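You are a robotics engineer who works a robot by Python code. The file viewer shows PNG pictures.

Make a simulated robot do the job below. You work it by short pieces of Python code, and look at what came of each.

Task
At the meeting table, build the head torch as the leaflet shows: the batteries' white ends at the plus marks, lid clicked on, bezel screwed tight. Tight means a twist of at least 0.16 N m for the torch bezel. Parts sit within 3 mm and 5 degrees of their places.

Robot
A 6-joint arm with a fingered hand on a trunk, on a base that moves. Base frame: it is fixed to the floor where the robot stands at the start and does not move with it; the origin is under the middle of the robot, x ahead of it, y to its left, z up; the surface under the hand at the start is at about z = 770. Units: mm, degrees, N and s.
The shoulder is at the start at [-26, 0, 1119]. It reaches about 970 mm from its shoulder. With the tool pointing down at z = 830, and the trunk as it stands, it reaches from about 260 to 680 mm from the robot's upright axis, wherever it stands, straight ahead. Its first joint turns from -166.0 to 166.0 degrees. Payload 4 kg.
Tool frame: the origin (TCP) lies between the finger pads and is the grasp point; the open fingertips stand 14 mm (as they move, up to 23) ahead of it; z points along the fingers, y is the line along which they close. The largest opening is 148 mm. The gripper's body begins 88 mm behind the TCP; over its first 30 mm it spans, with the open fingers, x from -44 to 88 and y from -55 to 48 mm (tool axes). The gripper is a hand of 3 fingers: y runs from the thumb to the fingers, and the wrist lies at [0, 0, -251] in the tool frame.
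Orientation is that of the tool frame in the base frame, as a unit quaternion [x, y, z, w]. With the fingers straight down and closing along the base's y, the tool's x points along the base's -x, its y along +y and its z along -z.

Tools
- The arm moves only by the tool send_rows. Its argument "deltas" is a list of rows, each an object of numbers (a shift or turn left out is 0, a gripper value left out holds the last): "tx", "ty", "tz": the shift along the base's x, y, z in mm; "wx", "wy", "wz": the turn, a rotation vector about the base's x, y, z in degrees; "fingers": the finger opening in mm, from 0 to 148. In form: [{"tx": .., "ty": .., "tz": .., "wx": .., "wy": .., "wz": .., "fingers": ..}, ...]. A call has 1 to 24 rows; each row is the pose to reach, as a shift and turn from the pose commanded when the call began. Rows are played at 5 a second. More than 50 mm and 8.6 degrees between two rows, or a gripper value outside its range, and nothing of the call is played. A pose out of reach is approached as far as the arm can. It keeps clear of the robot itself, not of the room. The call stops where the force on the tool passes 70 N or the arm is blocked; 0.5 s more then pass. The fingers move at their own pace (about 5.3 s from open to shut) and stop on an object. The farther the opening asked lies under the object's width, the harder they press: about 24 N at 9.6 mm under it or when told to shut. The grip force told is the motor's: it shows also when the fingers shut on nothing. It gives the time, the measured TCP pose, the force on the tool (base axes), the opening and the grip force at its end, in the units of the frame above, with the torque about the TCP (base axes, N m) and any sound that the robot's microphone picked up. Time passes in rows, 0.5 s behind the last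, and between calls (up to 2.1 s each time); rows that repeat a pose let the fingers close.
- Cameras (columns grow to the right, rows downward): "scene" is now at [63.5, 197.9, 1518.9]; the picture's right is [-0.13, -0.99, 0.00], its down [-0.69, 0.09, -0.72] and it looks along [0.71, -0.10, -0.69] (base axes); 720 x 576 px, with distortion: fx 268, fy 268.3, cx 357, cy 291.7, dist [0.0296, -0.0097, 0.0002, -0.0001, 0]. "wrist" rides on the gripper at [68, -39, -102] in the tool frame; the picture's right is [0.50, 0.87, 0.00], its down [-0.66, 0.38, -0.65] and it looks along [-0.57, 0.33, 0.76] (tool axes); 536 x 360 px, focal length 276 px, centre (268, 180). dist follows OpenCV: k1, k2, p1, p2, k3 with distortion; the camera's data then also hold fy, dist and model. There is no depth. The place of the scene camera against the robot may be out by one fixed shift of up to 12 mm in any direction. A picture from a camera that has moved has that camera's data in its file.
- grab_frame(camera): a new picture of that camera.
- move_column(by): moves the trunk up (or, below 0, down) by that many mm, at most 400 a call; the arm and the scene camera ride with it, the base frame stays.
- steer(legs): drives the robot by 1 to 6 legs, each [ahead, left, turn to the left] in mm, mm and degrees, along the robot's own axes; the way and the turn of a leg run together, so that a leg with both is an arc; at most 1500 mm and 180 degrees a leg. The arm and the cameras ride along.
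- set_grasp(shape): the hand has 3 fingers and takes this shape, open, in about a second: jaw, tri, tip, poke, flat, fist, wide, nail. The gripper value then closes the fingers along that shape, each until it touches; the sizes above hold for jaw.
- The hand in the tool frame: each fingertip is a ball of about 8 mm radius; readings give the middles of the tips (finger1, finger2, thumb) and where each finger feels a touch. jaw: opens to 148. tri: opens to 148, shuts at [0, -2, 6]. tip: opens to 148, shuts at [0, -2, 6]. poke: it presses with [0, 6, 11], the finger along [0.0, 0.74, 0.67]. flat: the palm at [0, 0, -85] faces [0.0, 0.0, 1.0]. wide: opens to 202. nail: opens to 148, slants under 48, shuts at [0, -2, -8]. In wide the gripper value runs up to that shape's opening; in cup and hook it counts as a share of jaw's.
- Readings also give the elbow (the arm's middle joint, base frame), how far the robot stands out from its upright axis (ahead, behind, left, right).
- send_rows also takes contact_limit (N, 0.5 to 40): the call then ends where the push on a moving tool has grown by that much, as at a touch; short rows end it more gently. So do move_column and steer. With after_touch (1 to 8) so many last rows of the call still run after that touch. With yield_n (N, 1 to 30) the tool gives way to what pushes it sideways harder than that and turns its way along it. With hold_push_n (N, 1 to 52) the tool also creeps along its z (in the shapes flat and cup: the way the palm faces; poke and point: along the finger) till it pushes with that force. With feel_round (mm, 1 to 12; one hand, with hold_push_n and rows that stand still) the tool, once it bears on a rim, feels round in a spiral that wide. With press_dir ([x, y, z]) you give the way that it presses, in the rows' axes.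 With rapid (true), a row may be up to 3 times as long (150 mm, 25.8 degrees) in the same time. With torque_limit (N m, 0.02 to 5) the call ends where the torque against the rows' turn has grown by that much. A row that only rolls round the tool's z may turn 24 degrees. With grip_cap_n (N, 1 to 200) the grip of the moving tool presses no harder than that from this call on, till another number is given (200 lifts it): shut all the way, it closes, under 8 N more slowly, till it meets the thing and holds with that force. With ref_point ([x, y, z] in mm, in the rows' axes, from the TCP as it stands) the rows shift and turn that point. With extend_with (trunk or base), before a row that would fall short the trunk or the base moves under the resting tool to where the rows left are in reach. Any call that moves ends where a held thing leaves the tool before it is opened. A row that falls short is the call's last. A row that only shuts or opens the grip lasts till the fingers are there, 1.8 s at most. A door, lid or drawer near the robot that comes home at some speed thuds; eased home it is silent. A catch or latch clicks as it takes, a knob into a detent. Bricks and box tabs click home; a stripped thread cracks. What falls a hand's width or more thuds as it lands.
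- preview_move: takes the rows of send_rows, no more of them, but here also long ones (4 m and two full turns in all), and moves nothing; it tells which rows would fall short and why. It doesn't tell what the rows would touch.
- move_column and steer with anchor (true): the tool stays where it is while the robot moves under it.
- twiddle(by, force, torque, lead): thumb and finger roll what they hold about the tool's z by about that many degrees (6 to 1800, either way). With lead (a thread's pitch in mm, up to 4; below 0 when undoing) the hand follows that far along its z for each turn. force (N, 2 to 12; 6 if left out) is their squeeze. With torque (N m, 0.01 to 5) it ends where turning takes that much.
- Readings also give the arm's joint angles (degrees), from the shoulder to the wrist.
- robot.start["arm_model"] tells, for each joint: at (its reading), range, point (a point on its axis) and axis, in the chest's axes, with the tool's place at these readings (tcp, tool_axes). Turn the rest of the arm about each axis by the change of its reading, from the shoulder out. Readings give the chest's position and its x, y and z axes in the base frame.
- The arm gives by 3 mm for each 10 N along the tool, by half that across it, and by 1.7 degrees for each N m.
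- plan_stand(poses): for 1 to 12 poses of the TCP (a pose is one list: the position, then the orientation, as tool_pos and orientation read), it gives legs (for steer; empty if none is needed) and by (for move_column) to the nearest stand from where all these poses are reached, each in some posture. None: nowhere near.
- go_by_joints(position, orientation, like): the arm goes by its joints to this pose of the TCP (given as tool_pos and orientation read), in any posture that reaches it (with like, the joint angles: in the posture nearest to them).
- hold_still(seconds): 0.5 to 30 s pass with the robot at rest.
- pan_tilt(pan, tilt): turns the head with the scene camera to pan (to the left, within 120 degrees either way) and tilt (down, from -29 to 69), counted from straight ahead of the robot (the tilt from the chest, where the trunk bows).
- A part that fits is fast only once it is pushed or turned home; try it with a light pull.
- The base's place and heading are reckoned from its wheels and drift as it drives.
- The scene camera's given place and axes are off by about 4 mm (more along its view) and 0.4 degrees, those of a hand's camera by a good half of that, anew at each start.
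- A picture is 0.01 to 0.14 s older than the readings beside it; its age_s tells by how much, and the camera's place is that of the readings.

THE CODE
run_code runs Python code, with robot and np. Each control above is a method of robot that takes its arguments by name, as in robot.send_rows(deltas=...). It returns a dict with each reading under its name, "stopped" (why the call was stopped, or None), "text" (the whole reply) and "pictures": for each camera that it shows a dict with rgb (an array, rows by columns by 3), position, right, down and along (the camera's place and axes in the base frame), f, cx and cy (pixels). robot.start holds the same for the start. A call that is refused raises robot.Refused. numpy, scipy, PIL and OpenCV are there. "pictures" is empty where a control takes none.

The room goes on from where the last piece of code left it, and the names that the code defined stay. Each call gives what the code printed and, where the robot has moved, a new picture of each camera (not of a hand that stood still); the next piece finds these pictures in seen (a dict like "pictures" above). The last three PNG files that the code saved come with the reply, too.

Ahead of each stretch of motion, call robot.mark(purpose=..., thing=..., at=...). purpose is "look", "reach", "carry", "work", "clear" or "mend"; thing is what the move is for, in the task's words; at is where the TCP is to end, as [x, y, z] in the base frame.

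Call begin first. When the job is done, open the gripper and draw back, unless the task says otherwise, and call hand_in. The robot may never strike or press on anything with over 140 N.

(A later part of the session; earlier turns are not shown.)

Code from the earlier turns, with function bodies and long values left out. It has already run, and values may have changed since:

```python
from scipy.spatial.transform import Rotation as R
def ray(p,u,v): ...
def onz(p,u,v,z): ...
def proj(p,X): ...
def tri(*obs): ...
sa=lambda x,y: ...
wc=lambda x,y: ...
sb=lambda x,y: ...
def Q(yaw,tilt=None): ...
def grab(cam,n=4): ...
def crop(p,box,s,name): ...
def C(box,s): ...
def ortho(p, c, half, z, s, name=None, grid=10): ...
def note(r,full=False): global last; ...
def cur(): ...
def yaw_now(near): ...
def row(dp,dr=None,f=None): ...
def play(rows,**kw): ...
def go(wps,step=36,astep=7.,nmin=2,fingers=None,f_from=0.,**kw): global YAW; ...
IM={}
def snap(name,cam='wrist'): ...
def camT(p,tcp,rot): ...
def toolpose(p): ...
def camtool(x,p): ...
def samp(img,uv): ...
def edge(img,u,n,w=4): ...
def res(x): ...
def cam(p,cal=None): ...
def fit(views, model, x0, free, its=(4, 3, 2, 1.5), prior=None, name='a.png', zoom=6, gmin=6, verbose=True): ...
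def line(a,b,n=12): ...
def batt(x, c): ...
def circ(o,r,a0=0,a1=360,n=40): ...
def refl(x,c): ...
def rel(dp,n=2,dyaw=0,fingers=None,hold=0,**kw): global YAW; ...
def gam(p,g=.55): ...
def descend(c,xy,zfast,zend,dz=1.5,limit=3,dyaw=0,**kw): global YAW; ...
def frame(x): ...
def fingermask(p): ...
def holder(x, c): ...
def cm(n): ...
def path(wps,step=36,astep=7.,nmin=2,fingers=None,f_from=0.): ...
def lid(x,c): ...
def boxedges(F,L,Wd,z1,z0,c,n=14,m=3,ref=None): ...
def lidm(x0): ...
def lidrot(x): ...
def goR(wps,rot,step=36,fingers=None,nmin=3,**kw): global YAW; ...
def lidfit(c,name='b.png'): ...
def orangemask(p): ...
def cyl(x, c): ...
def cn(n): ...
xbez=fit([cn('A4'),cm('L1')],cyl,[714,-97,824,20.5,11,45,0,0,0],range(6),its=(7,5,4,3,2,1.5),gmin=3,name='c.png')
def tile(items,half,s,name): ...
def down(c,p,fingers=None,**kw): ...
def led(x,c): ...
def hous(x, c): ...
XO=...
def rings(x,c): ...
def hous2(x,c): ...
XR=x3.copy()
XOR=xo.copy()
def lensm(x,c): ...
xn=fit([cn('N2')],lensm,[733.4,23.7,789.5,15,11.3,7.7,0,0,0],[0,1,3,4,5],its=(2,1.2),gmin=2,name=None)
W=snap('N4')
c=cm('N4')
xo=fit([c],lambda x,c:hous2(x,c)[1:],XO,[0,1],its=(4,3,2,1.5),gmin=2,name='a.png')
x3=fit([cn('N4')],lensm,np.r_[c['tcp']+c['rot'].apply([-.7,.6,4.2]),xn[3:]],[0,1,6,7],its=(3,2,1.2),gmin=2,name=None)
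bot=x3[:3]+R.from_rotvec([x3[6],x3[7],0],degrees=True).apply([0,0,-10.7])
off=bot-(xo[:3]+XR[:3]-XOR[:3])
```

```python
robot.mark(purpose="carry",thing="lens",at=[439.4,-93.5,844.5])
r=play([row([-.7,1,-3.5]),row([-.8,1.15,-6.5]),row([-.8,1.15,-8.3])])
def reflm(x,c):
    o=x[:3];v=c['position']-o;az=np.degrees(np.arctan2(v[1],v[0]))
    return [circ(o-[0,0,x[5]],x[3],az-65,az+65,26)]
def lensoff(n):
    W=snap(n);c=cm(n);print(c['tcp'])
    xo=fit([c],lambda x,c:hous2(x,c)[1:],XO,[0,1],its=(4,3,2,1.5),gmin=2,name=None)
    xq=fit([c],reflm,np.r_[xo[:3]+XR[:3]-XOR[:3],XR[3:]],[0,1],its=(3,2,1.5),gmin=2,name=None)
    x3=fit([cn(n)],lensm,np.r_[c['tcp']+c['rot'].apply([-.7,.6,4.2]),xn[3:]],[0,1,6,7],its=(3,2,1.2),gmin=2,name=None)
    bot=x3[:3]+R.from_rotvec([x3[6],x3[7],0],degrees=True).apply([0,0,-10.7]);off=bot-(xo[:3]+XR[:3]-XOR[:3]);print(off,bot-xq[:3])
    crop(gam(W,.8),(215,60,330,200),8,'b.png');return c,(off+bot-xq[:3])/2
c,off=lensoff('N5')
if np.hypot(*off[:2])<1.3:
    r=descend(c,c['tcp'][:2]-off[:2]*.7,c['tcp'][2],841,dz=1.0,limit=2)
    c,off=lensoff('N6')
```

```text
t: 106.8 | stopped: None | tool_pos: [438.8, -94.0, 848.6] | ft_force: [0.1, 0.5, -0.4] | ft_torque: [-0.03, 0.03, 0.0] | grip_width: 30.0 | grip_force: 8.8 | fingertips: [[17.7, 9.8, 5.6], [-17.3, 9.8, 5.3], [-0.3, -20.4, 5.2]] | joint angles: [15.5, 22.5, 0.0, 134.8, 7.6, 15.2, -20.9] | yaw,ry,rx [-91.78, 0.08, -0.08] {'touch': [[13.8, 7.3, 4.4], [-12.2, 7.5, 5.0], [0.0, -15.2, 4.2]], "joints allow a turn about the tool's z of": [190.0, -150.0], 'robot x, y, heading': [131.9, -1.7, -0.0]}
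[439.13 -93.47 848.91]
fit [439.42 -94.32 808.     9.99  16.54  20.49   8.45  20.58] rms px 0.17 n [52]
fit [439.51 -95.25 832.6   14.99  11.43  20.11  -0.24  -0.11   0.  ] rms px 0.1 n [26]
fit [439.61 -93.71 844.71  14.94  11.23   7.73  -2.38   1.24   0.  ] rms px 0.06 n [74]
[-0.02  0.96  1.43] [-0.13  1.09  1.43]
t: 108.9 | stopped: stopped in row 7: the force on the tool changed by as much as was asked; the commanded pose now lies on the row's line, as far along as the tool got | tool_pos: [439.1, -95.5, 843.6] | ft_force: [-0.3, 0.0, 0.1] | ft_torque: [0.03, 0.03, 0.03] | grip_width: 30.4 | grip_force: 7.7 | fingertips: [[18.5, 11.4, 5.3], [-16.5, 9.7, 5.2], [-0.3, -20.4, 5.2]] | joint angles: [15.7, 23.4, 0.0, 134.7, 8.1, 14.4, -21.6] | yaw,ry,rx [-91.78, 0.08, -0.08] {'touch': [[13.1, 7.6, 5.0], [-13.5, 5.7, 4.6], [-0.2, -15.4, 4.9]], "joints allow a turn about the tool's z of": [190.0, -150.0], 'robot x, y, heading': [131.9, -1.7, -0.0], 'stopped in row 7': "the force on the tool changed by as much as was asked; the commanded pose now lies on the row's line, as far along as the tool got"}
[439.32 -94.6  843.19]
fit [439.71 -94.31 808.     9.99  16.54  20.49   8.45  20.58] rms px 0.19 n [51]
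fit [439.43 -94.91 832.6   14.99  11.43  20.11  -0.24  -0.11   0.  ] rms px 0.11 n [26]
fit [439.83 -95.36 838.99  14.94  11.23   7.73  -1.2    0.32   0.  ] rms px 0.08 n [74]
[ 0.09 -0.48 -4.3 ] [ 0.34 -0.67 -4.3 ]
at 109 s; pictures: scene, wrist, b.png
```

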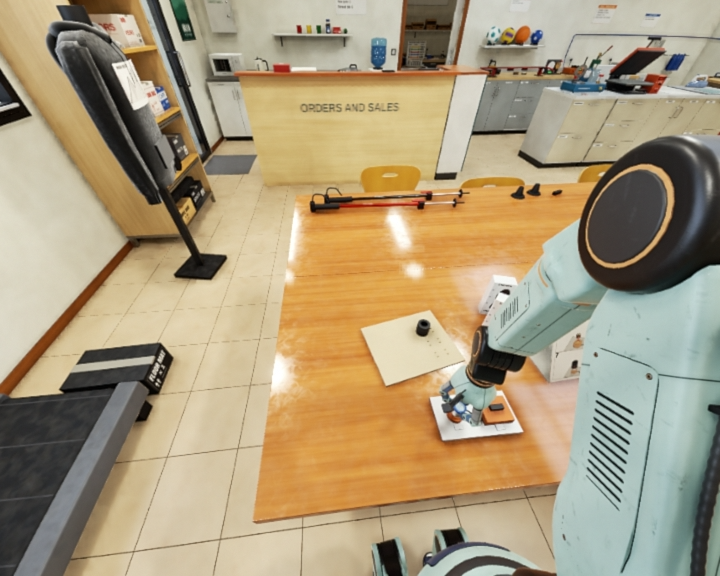

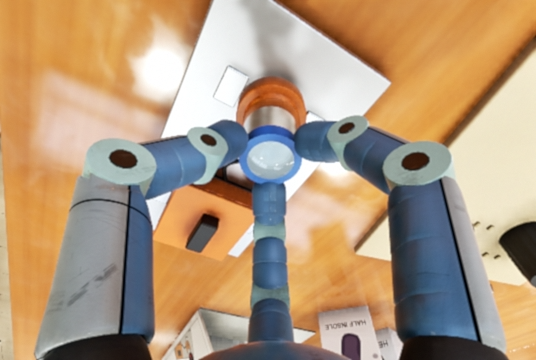

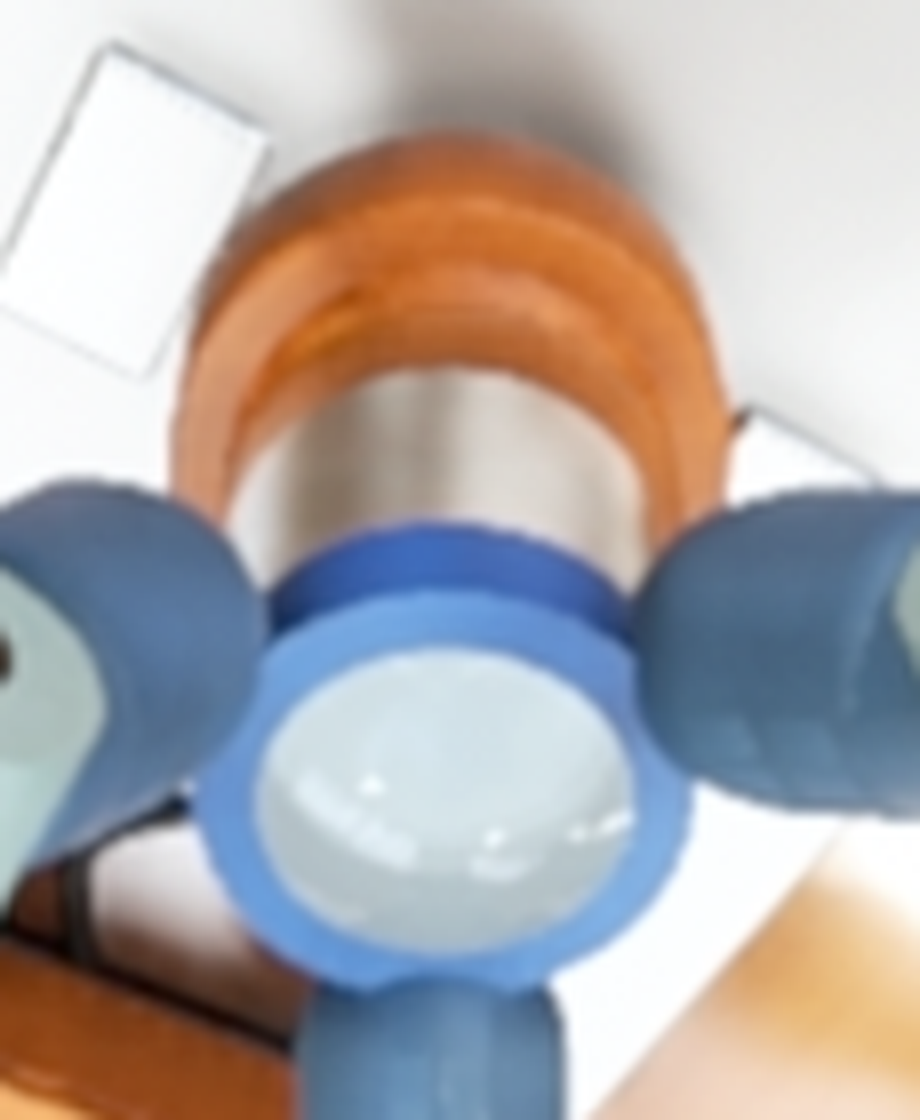

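```python
robot.mark(purpose="clear",thing="lens",at=[439.3,-94.6,874])
r=play([row([0,0,0],f=38),row([0,0,8]),row([0,0,20]),row([0,0,31])])
W=snap('N7');c=cm('N7');print(c['tcp'])
xo=fit([c],lambda x,c:hous2(x,c)[1:],XO,[0,1],its=(4,3,2,1.5),gmin=2,name=None)
x3=fit([cn('N7')],cyl,np.r_[xo[:2]+[0,-.8],839.5,xn[3:]],[0,1,6,7],its=(3,2,1.2),gmin=2,name='b.png');print(x3[:3]-xo[:3])
assert np.hypot(*(x3[:2]-xo[:2]))<2 and np.hypot(*x3[6:8])<4
robot.mark(purpose="reach",thing="bezel",at=[716.5,-97,850])
r=go([(580,-96,880,-35),(716.3,-97,850,20)],astep=11,fingers=56,rapid=True)
W=snap('Z1');c=cm('Z1');print(c['tcp'])
xz=fit([c],cyl,xbez,[0,1,3,4,5],its=(6,4,3,2,1.5),gmin=2,name='a.png')
```

```text
t: 111.0 | stopped: None | tool_pos: [438.8, -95.3, 874.0] | ft_force: [0.6, 0.7, -0.5] | ft_torque: [-0.02, -0.01, 0.04] | grip_width: 37.6 | grip_force: 0.0 | fingertips: [[23.1, 13.8, 5.9], [-22.5, 13.2, 6.0], [-0.4, -25.7, 5.6]] | joint angles: [15.9, 18.3, 0.0, 134.9, 6.2, 19.3, -19.7] | yaw,ry,rx [-91.78, 0.08, -0.08] {"joints allow a turn about the tool's z of": [190.0, -150.0], 'robot x, y, heading': [131.9, -1.7, -0.0]}
[438.72 -94.41 873.79]
fit [438.94 -94.24 808.     9.99  16.54  20.49   8.45  20.58] rms px 0.17 n [54]
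fit [438.85 -94.89 839.5   14.94  11.23   7.73  -0.17   0.01   0.  ] rms px 0.09 n [108]
[-0.09 -0.65 31.5 ]
t: 113.9 | stopped: None | tool_pos: [716.5, -95.6, 850.1] | ft_force: [0.0, -0.1, 0.0] | ft_torque: [0.0, 0.01, -0.01] | grip_width: 56.7 | grip_force: 0.0 | fingertips: [[31.1, 17.8, 6.1], [-31.2, 17.7, 6.6], [-0.2, -36.0, 6.0]] | joint angles: [8.8, 48.4, 0.0, 74.1, 1.2, 50.0, -119.3] | yaw,ry,rx [19.81, 0.3, -0.28] {"joints allow a turn about the tool's z of": [290.0, -50.0], 'robot x, y, heading': [131.8, -1.7, -0.0]}
[716.02 -96.08 849.97]
fit [718.4  -96.4  821.32  20.34  11.65  43.53   0.     0.     0.  ] rms px 0.2 n [108]
at 114 s; pictures: scene, wrist, b.png, a.png
```

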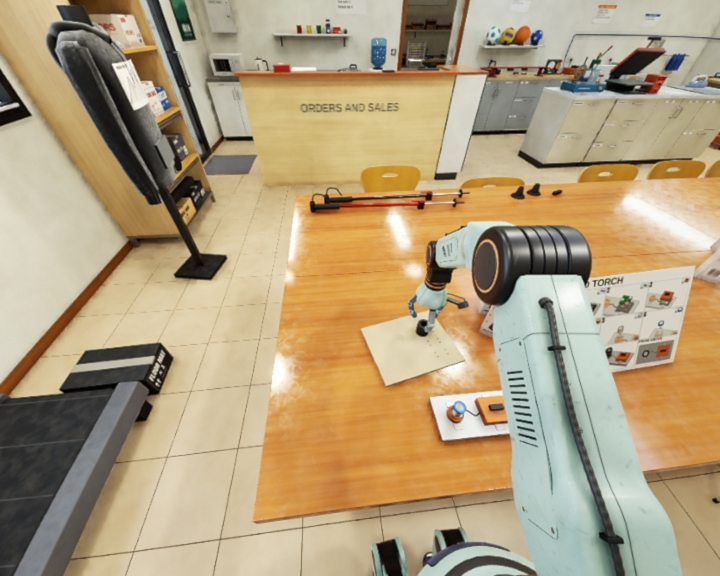

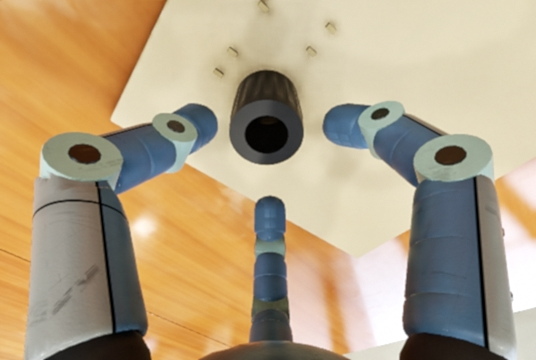

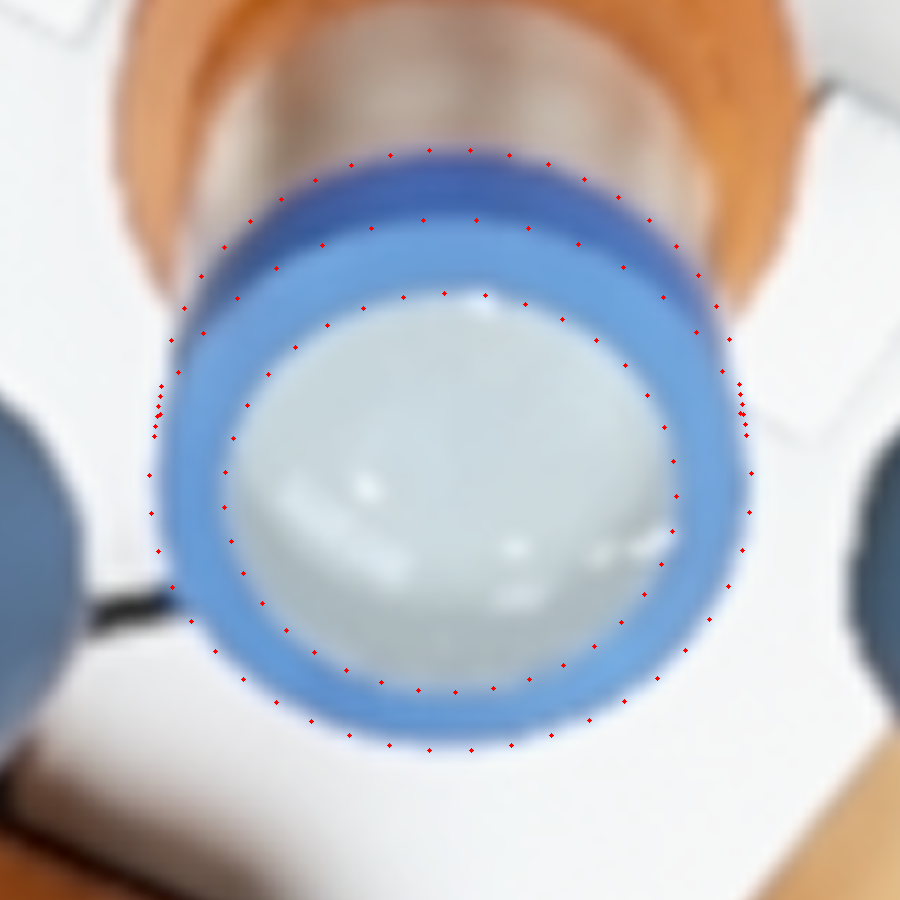

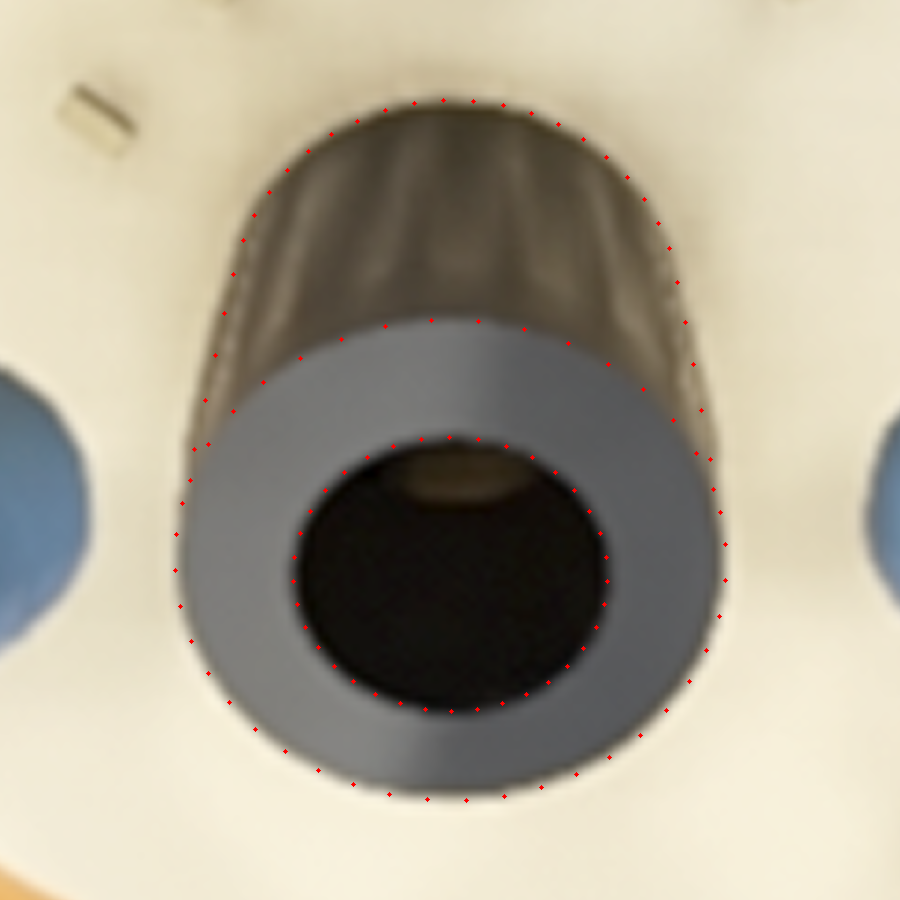

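```python
robot.mark(purpose="reach",thing="bezel",at=[717.8,-96.8,812])
r=down(c,[717.6,-96.7,812])
W=snap('Z2');c=cm('Z2');print(c['tcp'])
xz=fit([c],cyl,[718,-96.8,822,20.25,11.6,43.2,0,0,0],[0,1,3,4,5],its=(4,3,2,1.5),gmin=2,name='a.png')
e=c['rot'].inv().apply(xz[:3]-c['tcp']);print(e)
assert np.hypot(e[0],e[1])<3
r=rel((xz[:3]-c['tcp'])*[.6,.6,0],n=1,fingers=26,hold=1,grip_cap_n=22)
robot.mark(purpose="carry",thing="bezel",at=[439,-94.5,885])
r=rel([0,0,30],n=3)
W=snap('Z3');c=cm('Z3')
x3=fit([c],cyl,np.r_[c['tcp']+c['rot'].apply([0,0,e[2]]),xz[3:]],[0,1,2,6,7],its=(4,3,2,1.2),gmin=2,name='b.png')
print(c['rot'].inv().apply(x3[:3]-c['tcp']))
```

```text
t: 114.9 | stopped: None | tool_pos: [717.8, -97.9, 811.7] | ft_force: [0.1, 0.4, -0.2] | ft_torque: [0.03, 0.01, 0.01] | grip_width: 56.7 | grip_force: 0.1 | fingertips: [[31.1, 17.8, 6.1], [-31.2, 17.7, 6.6], [-0.2, -36.0, 6.0]] | joint angles: [8.8, 52.5, 0.0, 72.8, 1.2, 47.2, -119.3] | yaw,ry,rx [19.7, 0.34, -0.06] {"joints allow a turn about the tool's z of": [290.0, -50.0], 'robot x, y, heading': [131.9, -1.7, -0.0]}
[718.15 -97.53 812.09]
fit [718.43 -96.63 822.    20.35  11.67  43.1    0.     0.     0.  ] rms px 0.16 n [103]
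[-0.51  0.75 -9.91]
t: 116.1 | stopped: None | tool_pos: [717.8, -97.9, 811.9] | ft_force: [-1.1, -0.1, 0.0] | ft_torque: [0.0, 0.0, -0.01] | grip_width: 38.0 | grip_force: 21.8 | fingertips: [[21.9, 12.1, 4.9], [-21.4, 11.7, 4.7], [0.4, -25.6, 5.2]] | joint angles: [8.8, 52.5, 0.0, 72.9, 1.2, 47.1, -119.3] | yaw,ry,rx [19.7, 0.34, -0.06] {'touch': [[18.7, 10.0, 4.9], [-16.7, 9.9, 5.4], [0.2, -20.5, 4.7]], "joints allow a turn about the tool's z of": [290.0, -50.0], 'robot x, y, heading': [131.9, -1.7, -0.0]}
t: 117.1 | stopped: None | tool_pos: [718.2, -96.8, 841.7] | ft_force: [-0.1, -0.2, 0.3] | ft_torque: [0.0, -0.02, -0.01] | grip_width: 38.0 | grip_force: 21.7 | fingertips: [[21.9, 12.1, 4.9], [-21.4, 11.7, 4.7], [0.4, -25.6, 5.2]] | joint angles: [8.9, 49.4, 0.0, 73.5, 1.2, 49.5, -119.3] | yaw,ry,rx [19.7, 0.21, -0.15] {'touch': [[17.2, 9.3, 4.8], [-16.2, 10.2, 4.5], [-0.1, -21.1, 5.3]], "joints allow a turn about the tool's z of": [290.0, -50.0], 'robot x, y, heading': [131.8, -1.7, -0.0]}
fit [717.73 -97.25 853.01  20.35  11.67  43.1    0.3   -0.26   0.  ] rms px 0.1 n [94]
[  0.21   0.05 -11.01]
at 117 s; pictures: scene, wrist, a.png, b.png
```

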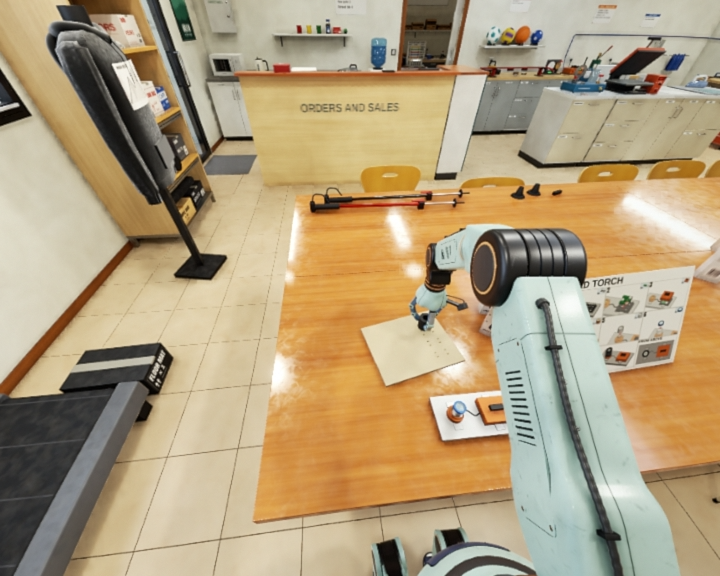

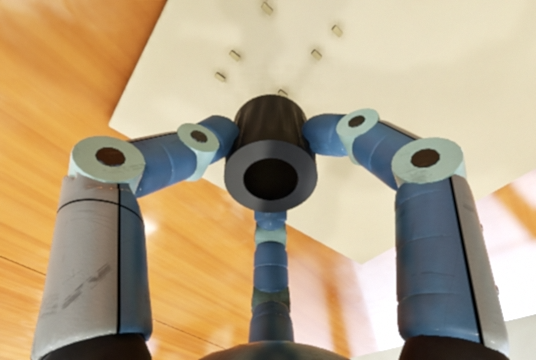

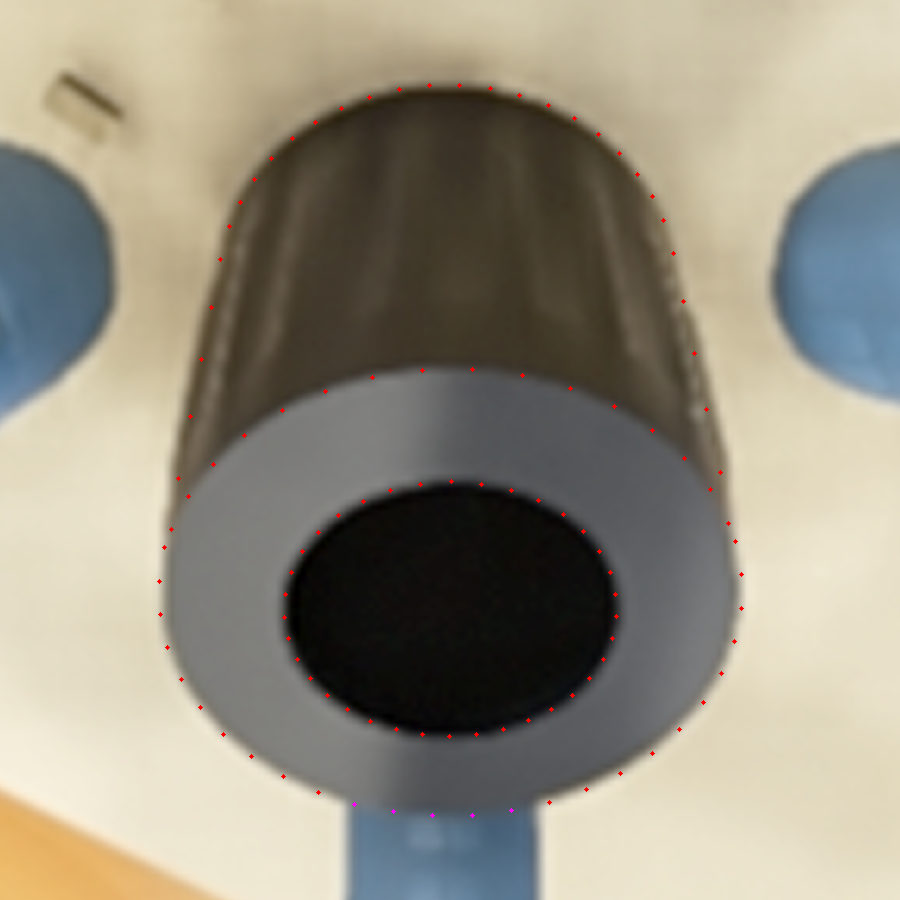

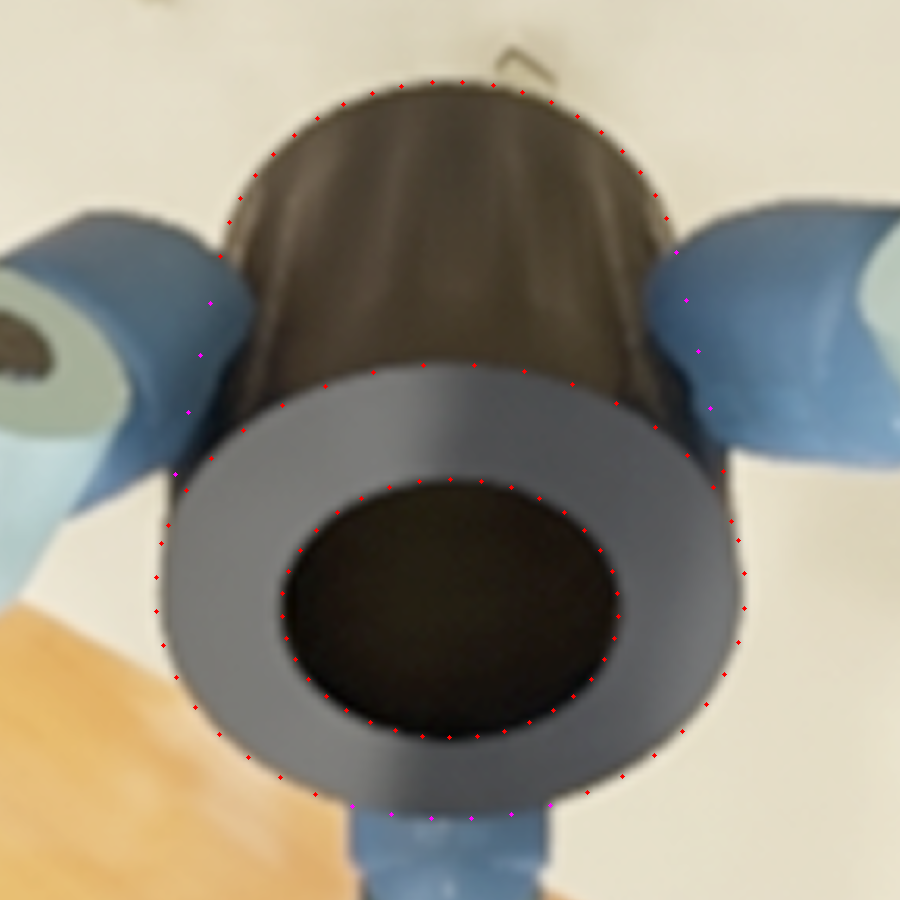

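```python
robot.mark(purpose="carry",thing="bezel",at=[439,-95,884])
r=go([(640,-96,885,28),(490,-95,903,46),(438.6,-95,884,50)])
def bezoff(n,lens=False):
    W=snap(n);c=cm(n);print(c['tcp'])
    xo=fit([c],lambda x,c:hous2(x,c)[1:],XO,[0,1],its=(4,3,2,1.5),gmin=2,name='a.png')
    x3=fit([c],cyl,np.r_[c['tcp']+c['rot'].apply([0,0,-10.7]),xz[3:]],[0,1,6,7],its=(3,2,1.2),gmin=2,name=None)
    bot=x3[:3]+R.from_rotvec([x3[6],x3[7],0],degrees=True).apply([0,0,-43.1]);off=bot-xo[:3];print(c['rot'].inv().apply(bot-c['tcp']),off)
    if lens:
        xq=fit([c],reflm,np.r_[xo[:3]+[0,-.5,24.6],XR[3:]],[0,1],its=(3,2,1.5),gmin=2,name=None);print('refl',bot-xq[:3])
        xq=fit([cn(n)],lambda x,c:lensm(x,c)[1:3],np.r_[xo[:3]+[0,-.5,31.5],xn[3:]],[0,1],its=(2,1.5),gmin=2,name=None);print('lens',bot-xq[:3])
    crop(gam(W,.7),(205,35,335,215),6,'b.png');return c,off
c,off=bezoff('Z4',True)
```

```text
t: 119.5 | stopped: None | tool_pos: [439.7, -94.0, 885.5] | ft_force: [0.1, -0.1, 0.2] | ft_torque: [0.0, 0.02, 0.02] | grip_width: 37.7 | grip_force: 22.2 | fingertips: [[22.8, 12.9, 5.6], [-21.8, 11.8, 5.1], [0.4, -25.6, 5.2]] | joint angles: [16.0, 16.7, 0.0, 134.7, 5.4, 21.3, -161.1] | yaw,ry,rx [50.16, 0.31, -0.15] {'touch': [[18.5, 10.4, 5.1], [-16.8, 10.2, 5.2], [0.1, -20.6, 5.2]], "joints allow a turn about the tool's z of": [330.0, -10.0], 'robot x, y, heading': [131.9, -1.7, -0.0]}
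[438.9  -93.88 884.95]
fit [439.26 -95.49 808.     9.99  16.54  20.49   8.45  20.58] rms px 0.27 n [54]
fit [439.09 -93.54 895.65  20.35  11.67  43.1    0.35   0.24   0.  ] rms px 0.1 n [90]
[-0.66  0.31 32.4 ] [-0.35  2.23 44.55]
fit [439.99 -95.3  832.6   14.99  11.43  20.11  -0.24  -0.11   0.  ] rms px 0.13 n [26]
refl [-1.08  2.03 19.95]
fit [439.32 -95.01 839.5   14.94  11.23   7.73   0.     0.     0.  ] rms px 0.19 n [18]
lens [-0.42  1.75 13.05]
at 119 s; pictures: scene, wrist, a.png, b.png
```

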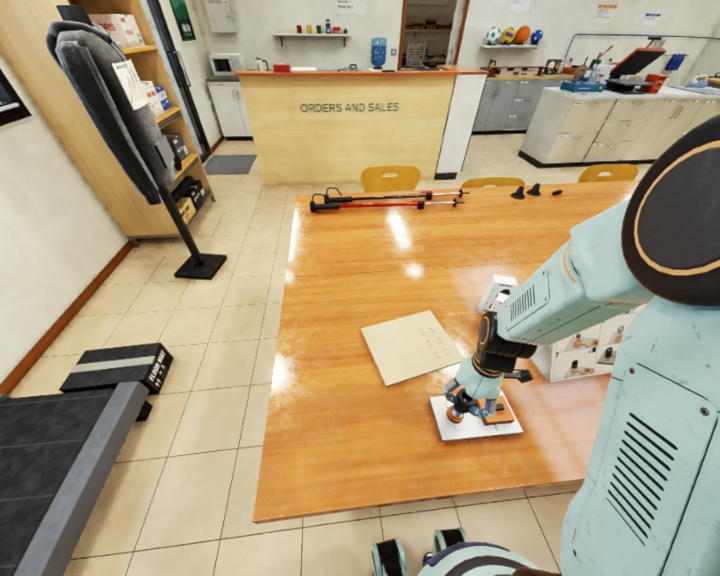

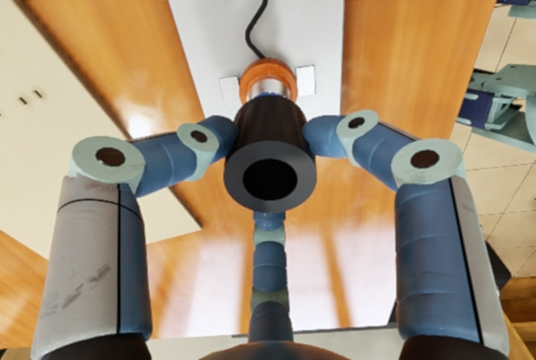

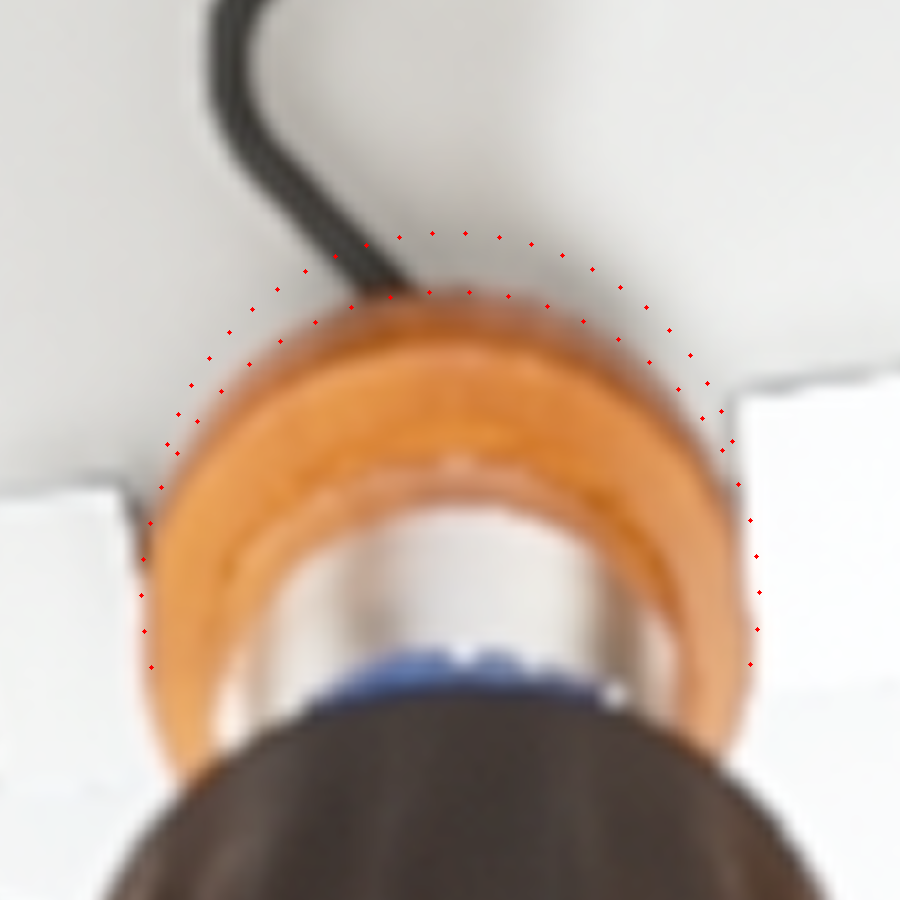

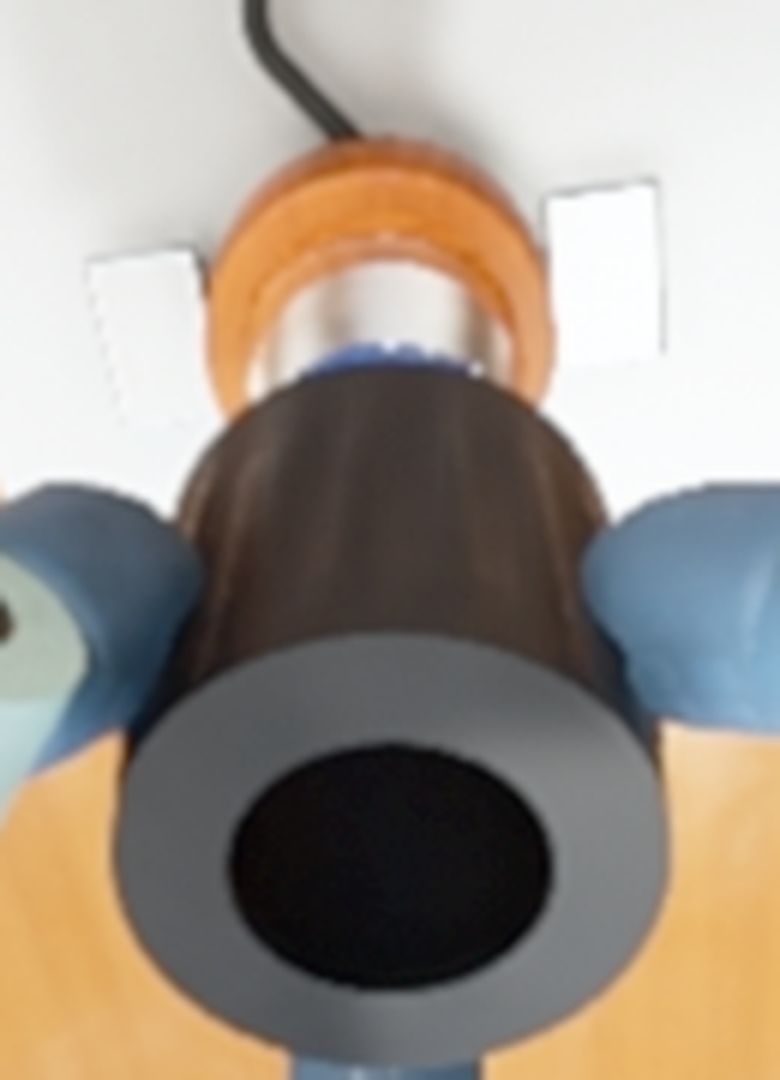

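```python
c=cm('Z4')
xo=fit([c],lambda x,c:hous2(x,c)[1:],np.r_[439.8,-92.5,XO[2:]],[0,1],its=(1.5,1.2,1.2),gmin=2,name='a.png')
xq=fit([c],reflm,np.r_[xo[:3]+[0,-.5,24.6],XR[3:]],[0,1],its=(2,1.5),gmin=2,name='b.png')
xq2=fit([cn('Z4')],lambda x,c:lensm(x,c)[1:2],np.r_[xo[:3]+[0,-.5,31.5],xn[3:]],[0,1],its=(2,1.5),gmin=2,name='c.png')
bot=c['tcp']+c['rot'].apply([-.3,.2,32.4]);print(bot-xo[:3],bot-xq[:3],bot-xq2[:3])
W=IM['Z4'];print(toolpose(W)[0],(toolpose(W)[1]*Q(0).inv()).as_euler('zyx',degrees=True))
```

```text
fit [440.   -92.22 808.     9.99  16.54  20.49   8.45  20.58] rms px 0.07 n [54]
fit [439.42 -92.28 832.6   14.99  11.43  20.11  -0.24  -0.11   0.  ] rms px 0.12 n [26]
fit [439.96 -91.64 839.5   14.94  11.23   7.73   0.     0.     0.  ] rms px 0.13 n [12]
[-1.24 -1.4  44.55] [-0.66 -1.34 19.95] [-1.19 -1.98 13.05]
[438.09 -93.77 884.39] [50.15  0.29 -0.18]
at 119 s; pictures: a.png, b.png, c.png
```

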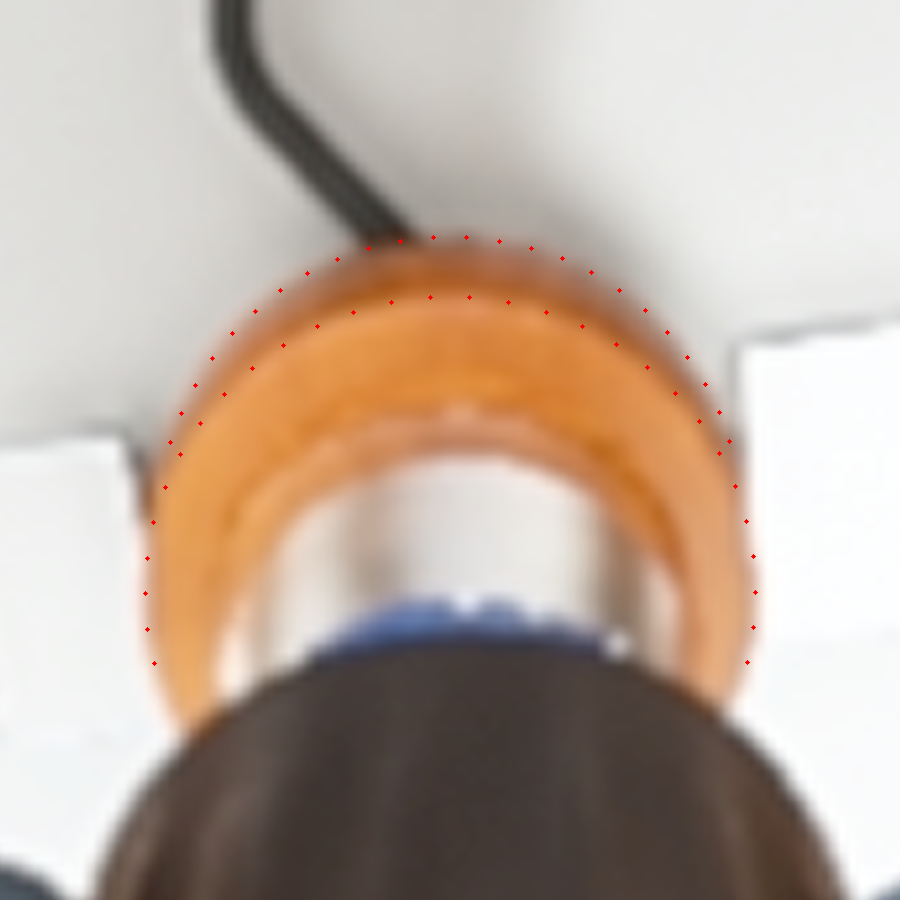

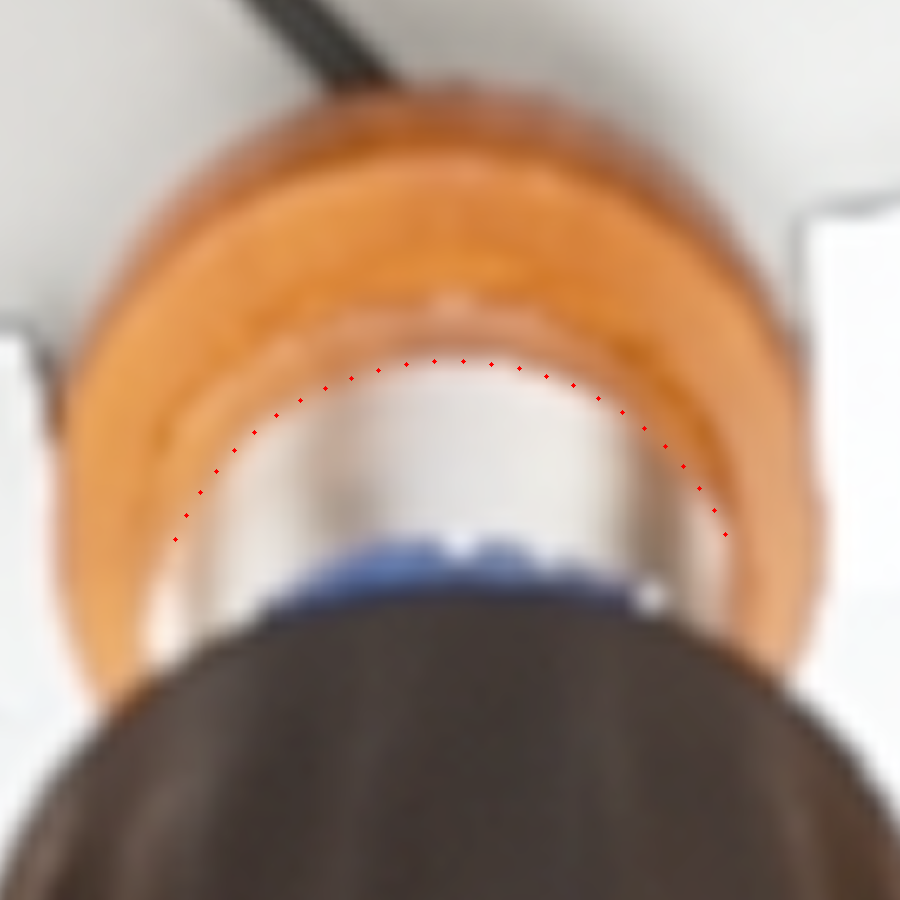

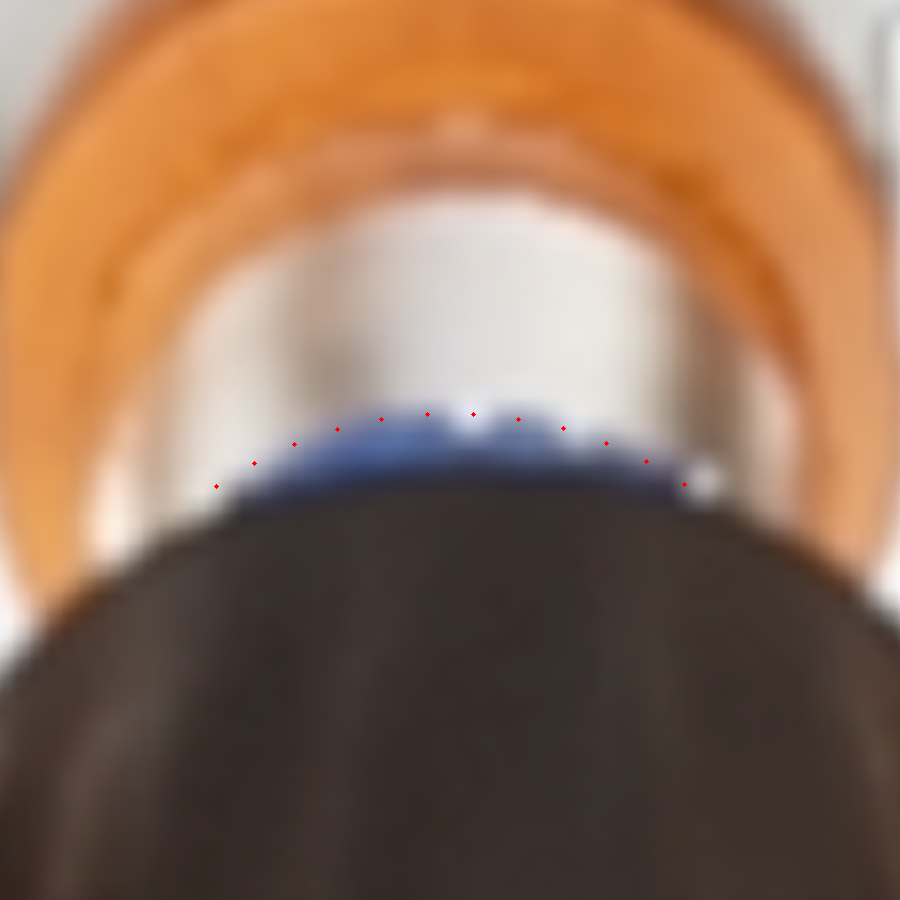

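```python
XO2=xo.copy()
def bezoff(n,init=None):
    W=snap(n);c=cm(n);print(c['tcp'])
    xo=fit([c],lambda x,c:hous2(x,c)[2:],XO2 if init is None else init,[0,1],its=(3,2,1.5),gmin=2,name=None,verbose=False)
    xo=fit([c],lambda x,c:hous2(x,c)[1:],xo,[0,1],its=(1.5,1.2),gmin=2,name='a.png')
    x3=fit([c],cyl,np.r_[c['tcp']+c['rot'].apply([0,0,-10.7]),xz[3:]],[0,1,6,7],its=(3,2,1.2),gmin=2,name=None)
    bot=x3[:3]+R.from_rotvec([x3[6],x3[7],0],degrees=True).apply([0,0,-43.1]);off=bot-xo[:3];print(c['rot'].inv().apply(bot-c['tcp']),off)
    crop(gam(W,.7),(205,45,335,215),6,'b.png');return c,off
robot.mark(purpose="carry",thing="bezel",at=[439.5,-93.3,836])
r=play([row([.6,.6,-4]),row([.8,.7,-8]),row([.8,.7,-10])])
c,off=bezoff('Z5')
if np.hypot(*off[:2])<1.4:
    d=-off[:2]*.6
    r=play([row([d[0],d[1],-z]) for z in (2,4,6,9,13,17,21,25,29,32)],contact_limit=2.5)
    c,off=bezoff('Z6')
```

```text
t: 120.4 | stopped: None | tool_pos: [439.5, -95.0, 876.1] | ft_force: [-0.6, 0.7, 0.8] | ft_torque: [0.0, 0.0, 0.02] | grip_width: 37.7 | grip_force: 21.9 | fingertips: [[21.6, 12.3, 5.2], [-21.3, 12.0, 4.9], [0.4, -25.6, 5.2]] | joint angles: [15.7, 18.3, 0.0, 134.5, 5.6, 19.9, -161.0] | yaw,ry,rx [50.06, 0.37, -0.3] {'touch': [[17.7, 10.4, 4.7], [-16.6, 9.8, 5.5], [-0.4, -20.6, 5.6]], "joints allow a turn about the tool's z of": [330.0, -10.0], 'robot x, y, heading': [131.9, -1.7, -0.0]}
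[439.64 -94.35 875.35]
fit [439.6  -93.35 808.     9.99  16.54  20.49   8.45  20.58] rms px 0.08 n [54]
fit [439.82 -93.99 886.05  20.35  11.67  43.1    0.25   0.31   0.  ] rms px 0.09 n [95]
[-0.62  0.3  32.4 ] [-0.02 -0.46 34.95]
t: 122.8 | stopped: None | tool_pos: [438.9, -93.9, 843.3] | ft_force: [0.3, 0.0, -0.2] | ft_torque: [0.0, -0.05, 0.01] | grip_width: 38.5 | grip_force: 22.5 | fingertips: [[21.6, 12.3, 5.2], [-21.3, 12.0, 4.9], [0.4, -25.6, 5.2]] | joint angles: [15.4, 23.6, 0.0, 134.4, 7.3, 14.7, -162.5] | yaw,ry,rx [50.31, 0.37, -0.3] {'touch': [[18.1, 10.4, 5.3], [-16.7, 10.2, 4.7], [0.4, -21.3, 4.6]], "joints allow a turn about the tool's z of": [340.0, -10.0], 'robot x, y, heading': [131.9, -1.7, -0.0]}
[439.3  -93.83 842.57]
fit [439.1  -93.96 808.     9.99  16.54  20.49   8.45  20.58] rms px 0.13 n [52]
fit [439.37 -93.72 853.27  20.35  11.67  43.1    0.32   0.28   0.  ] rms px 0.12 n [91]
[-0.41  0.25 32.4 ] [0.07 0.48 2.17]
at 123 s; pictures: scene, wrist, a.png, b.png
```

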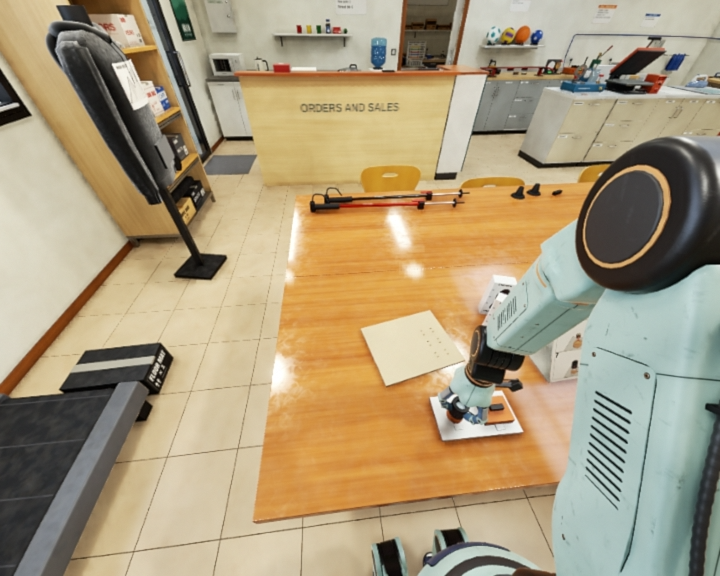

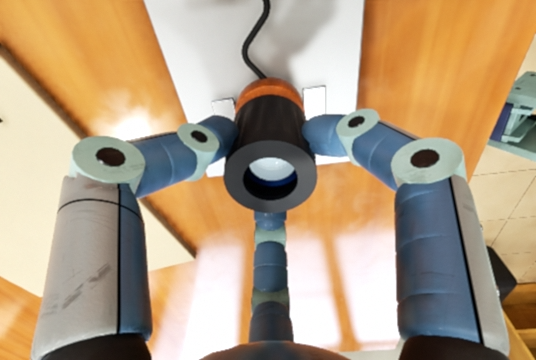

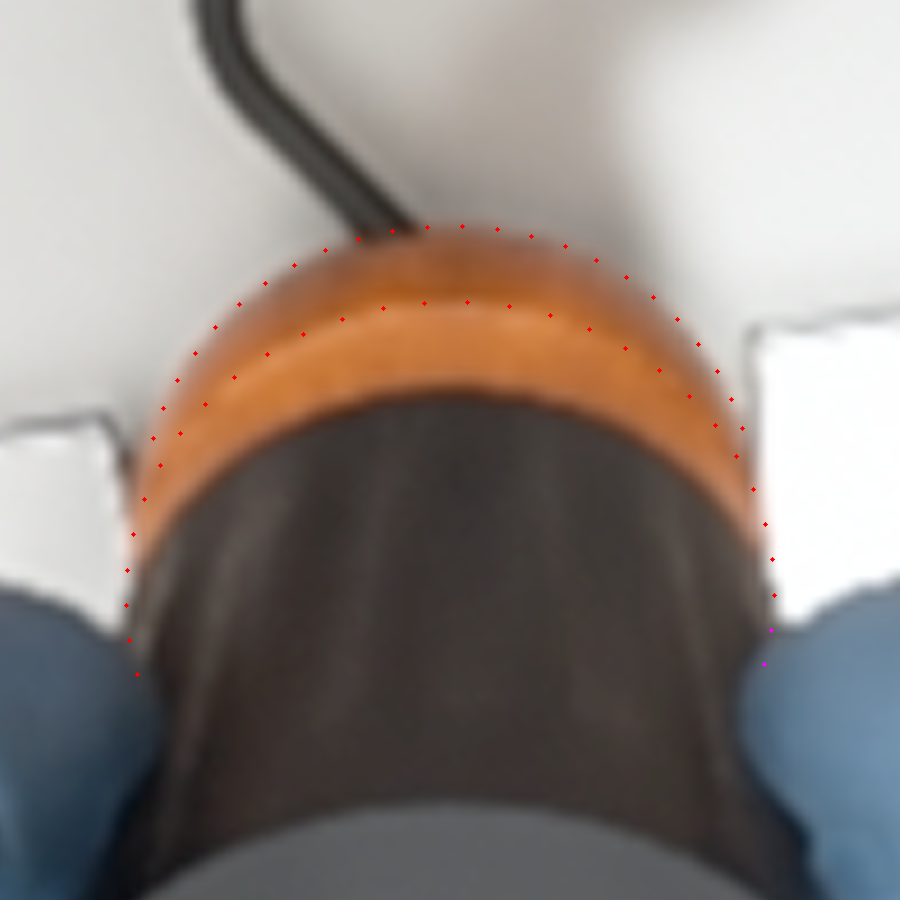

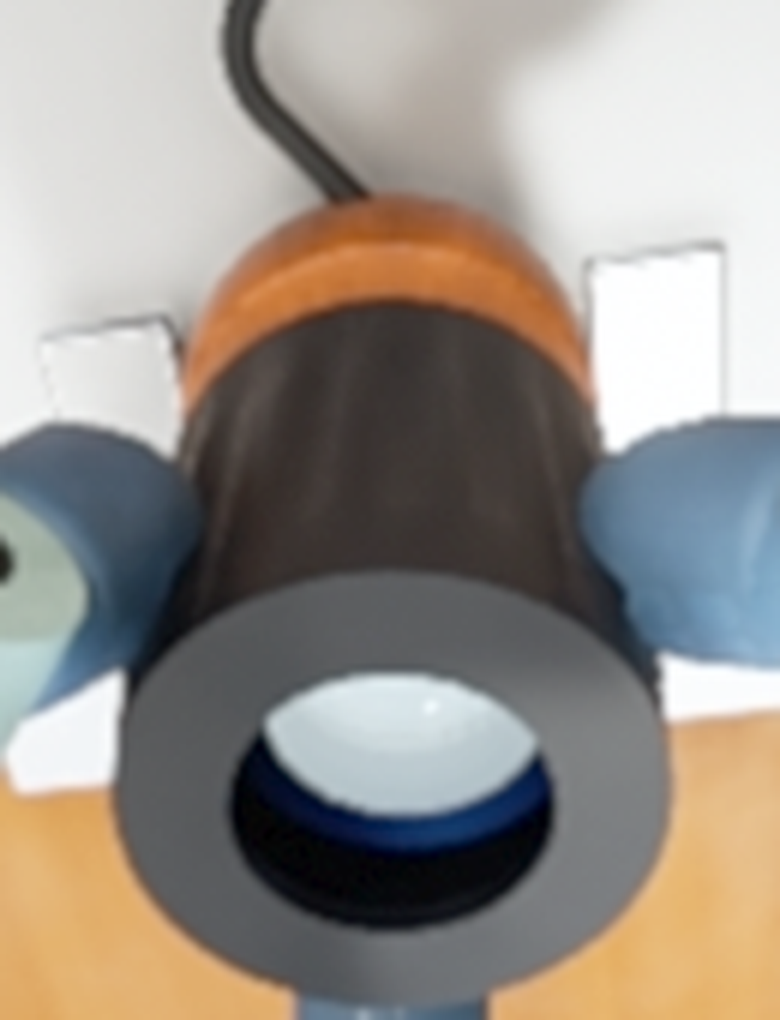

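```python
robot.mark(purpose="carry",thing="bezel",at=[439.3,-93.9,835])
r=descend(c,c['tcp'][:2]+[0,-.1],c['tcp'][2],829,dz=1.2,limit=3)
c,off=bezoff('Z7',np.r_[439.2,-93.8,XO[2:]])
def spin(a,dz=0):
    zt=cur()[1].apply([0,0,1]); return dict(tz=float(dz),wx=0.,wy=0.,wz=float(-a))
print(robot.preview_move(deltas=[spin(14*i) for i in range(1,24)])['text'])
```

```text
t: 124.5 | stopped: stopped in row 6: the force on the tool changed by as much as was asked; the commanded pose now lies on the row's line, as far along as the tool got | tool_pos: [440.2, -93.9, 837.5] | ft_force: [-0.5, 0.6, -1.0] | ft_torque: [-0.05, -0.04, 0.02] | grip_width: 38.2 | grip_force: 21.6 | fingertips: [[22.1, 13.4, 4.7], [-21.3, 12.0, 4.9], [0.6, -25.1, 5.0]] | joint angles: [15.3, 24.6, 0.0, 134.5, 7.6, 13.7, -162.9] | yaw,ry,rx [50.31, 0.26, -0.25] {'touch': [[18.1, 10.4, 5.1], [-17.0, 10.5, 5.2], [-0.2, -20.6, 5.3]], "joints allow a turn about the tool's z of": [340.0, -10.0], 'robot x, y, heading': [131.9, -1.8, -0.0], 'stopped in row 6': "the force on the tool changed by as much as was asked; the commanded pose now lies on the row's line, as far along as the tool got"}
[439.54 -93.52 837.29]
fit [439.49 -93.34 808.     9.99  16.54  20.49   8.45  20.58] rms px 0.12 n [51]
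fit [439.31 -92.96 847.99  20.35  11.67  43.1   -0.18  -0.24   0.  ] rms px 0.12 n [86]
[-0.51  0.25 32.4 ] [-0.    0.25 -3.11]
every row is in reach
fingertips at the last pose, as now bent (base frame): [[426.0, -116.0, 832.0], [429.0, -73.0, 832.0], [465.0, -95.0, 832.0]]
at 125 s; pictures: scene, wrist, a.png, b.png
```

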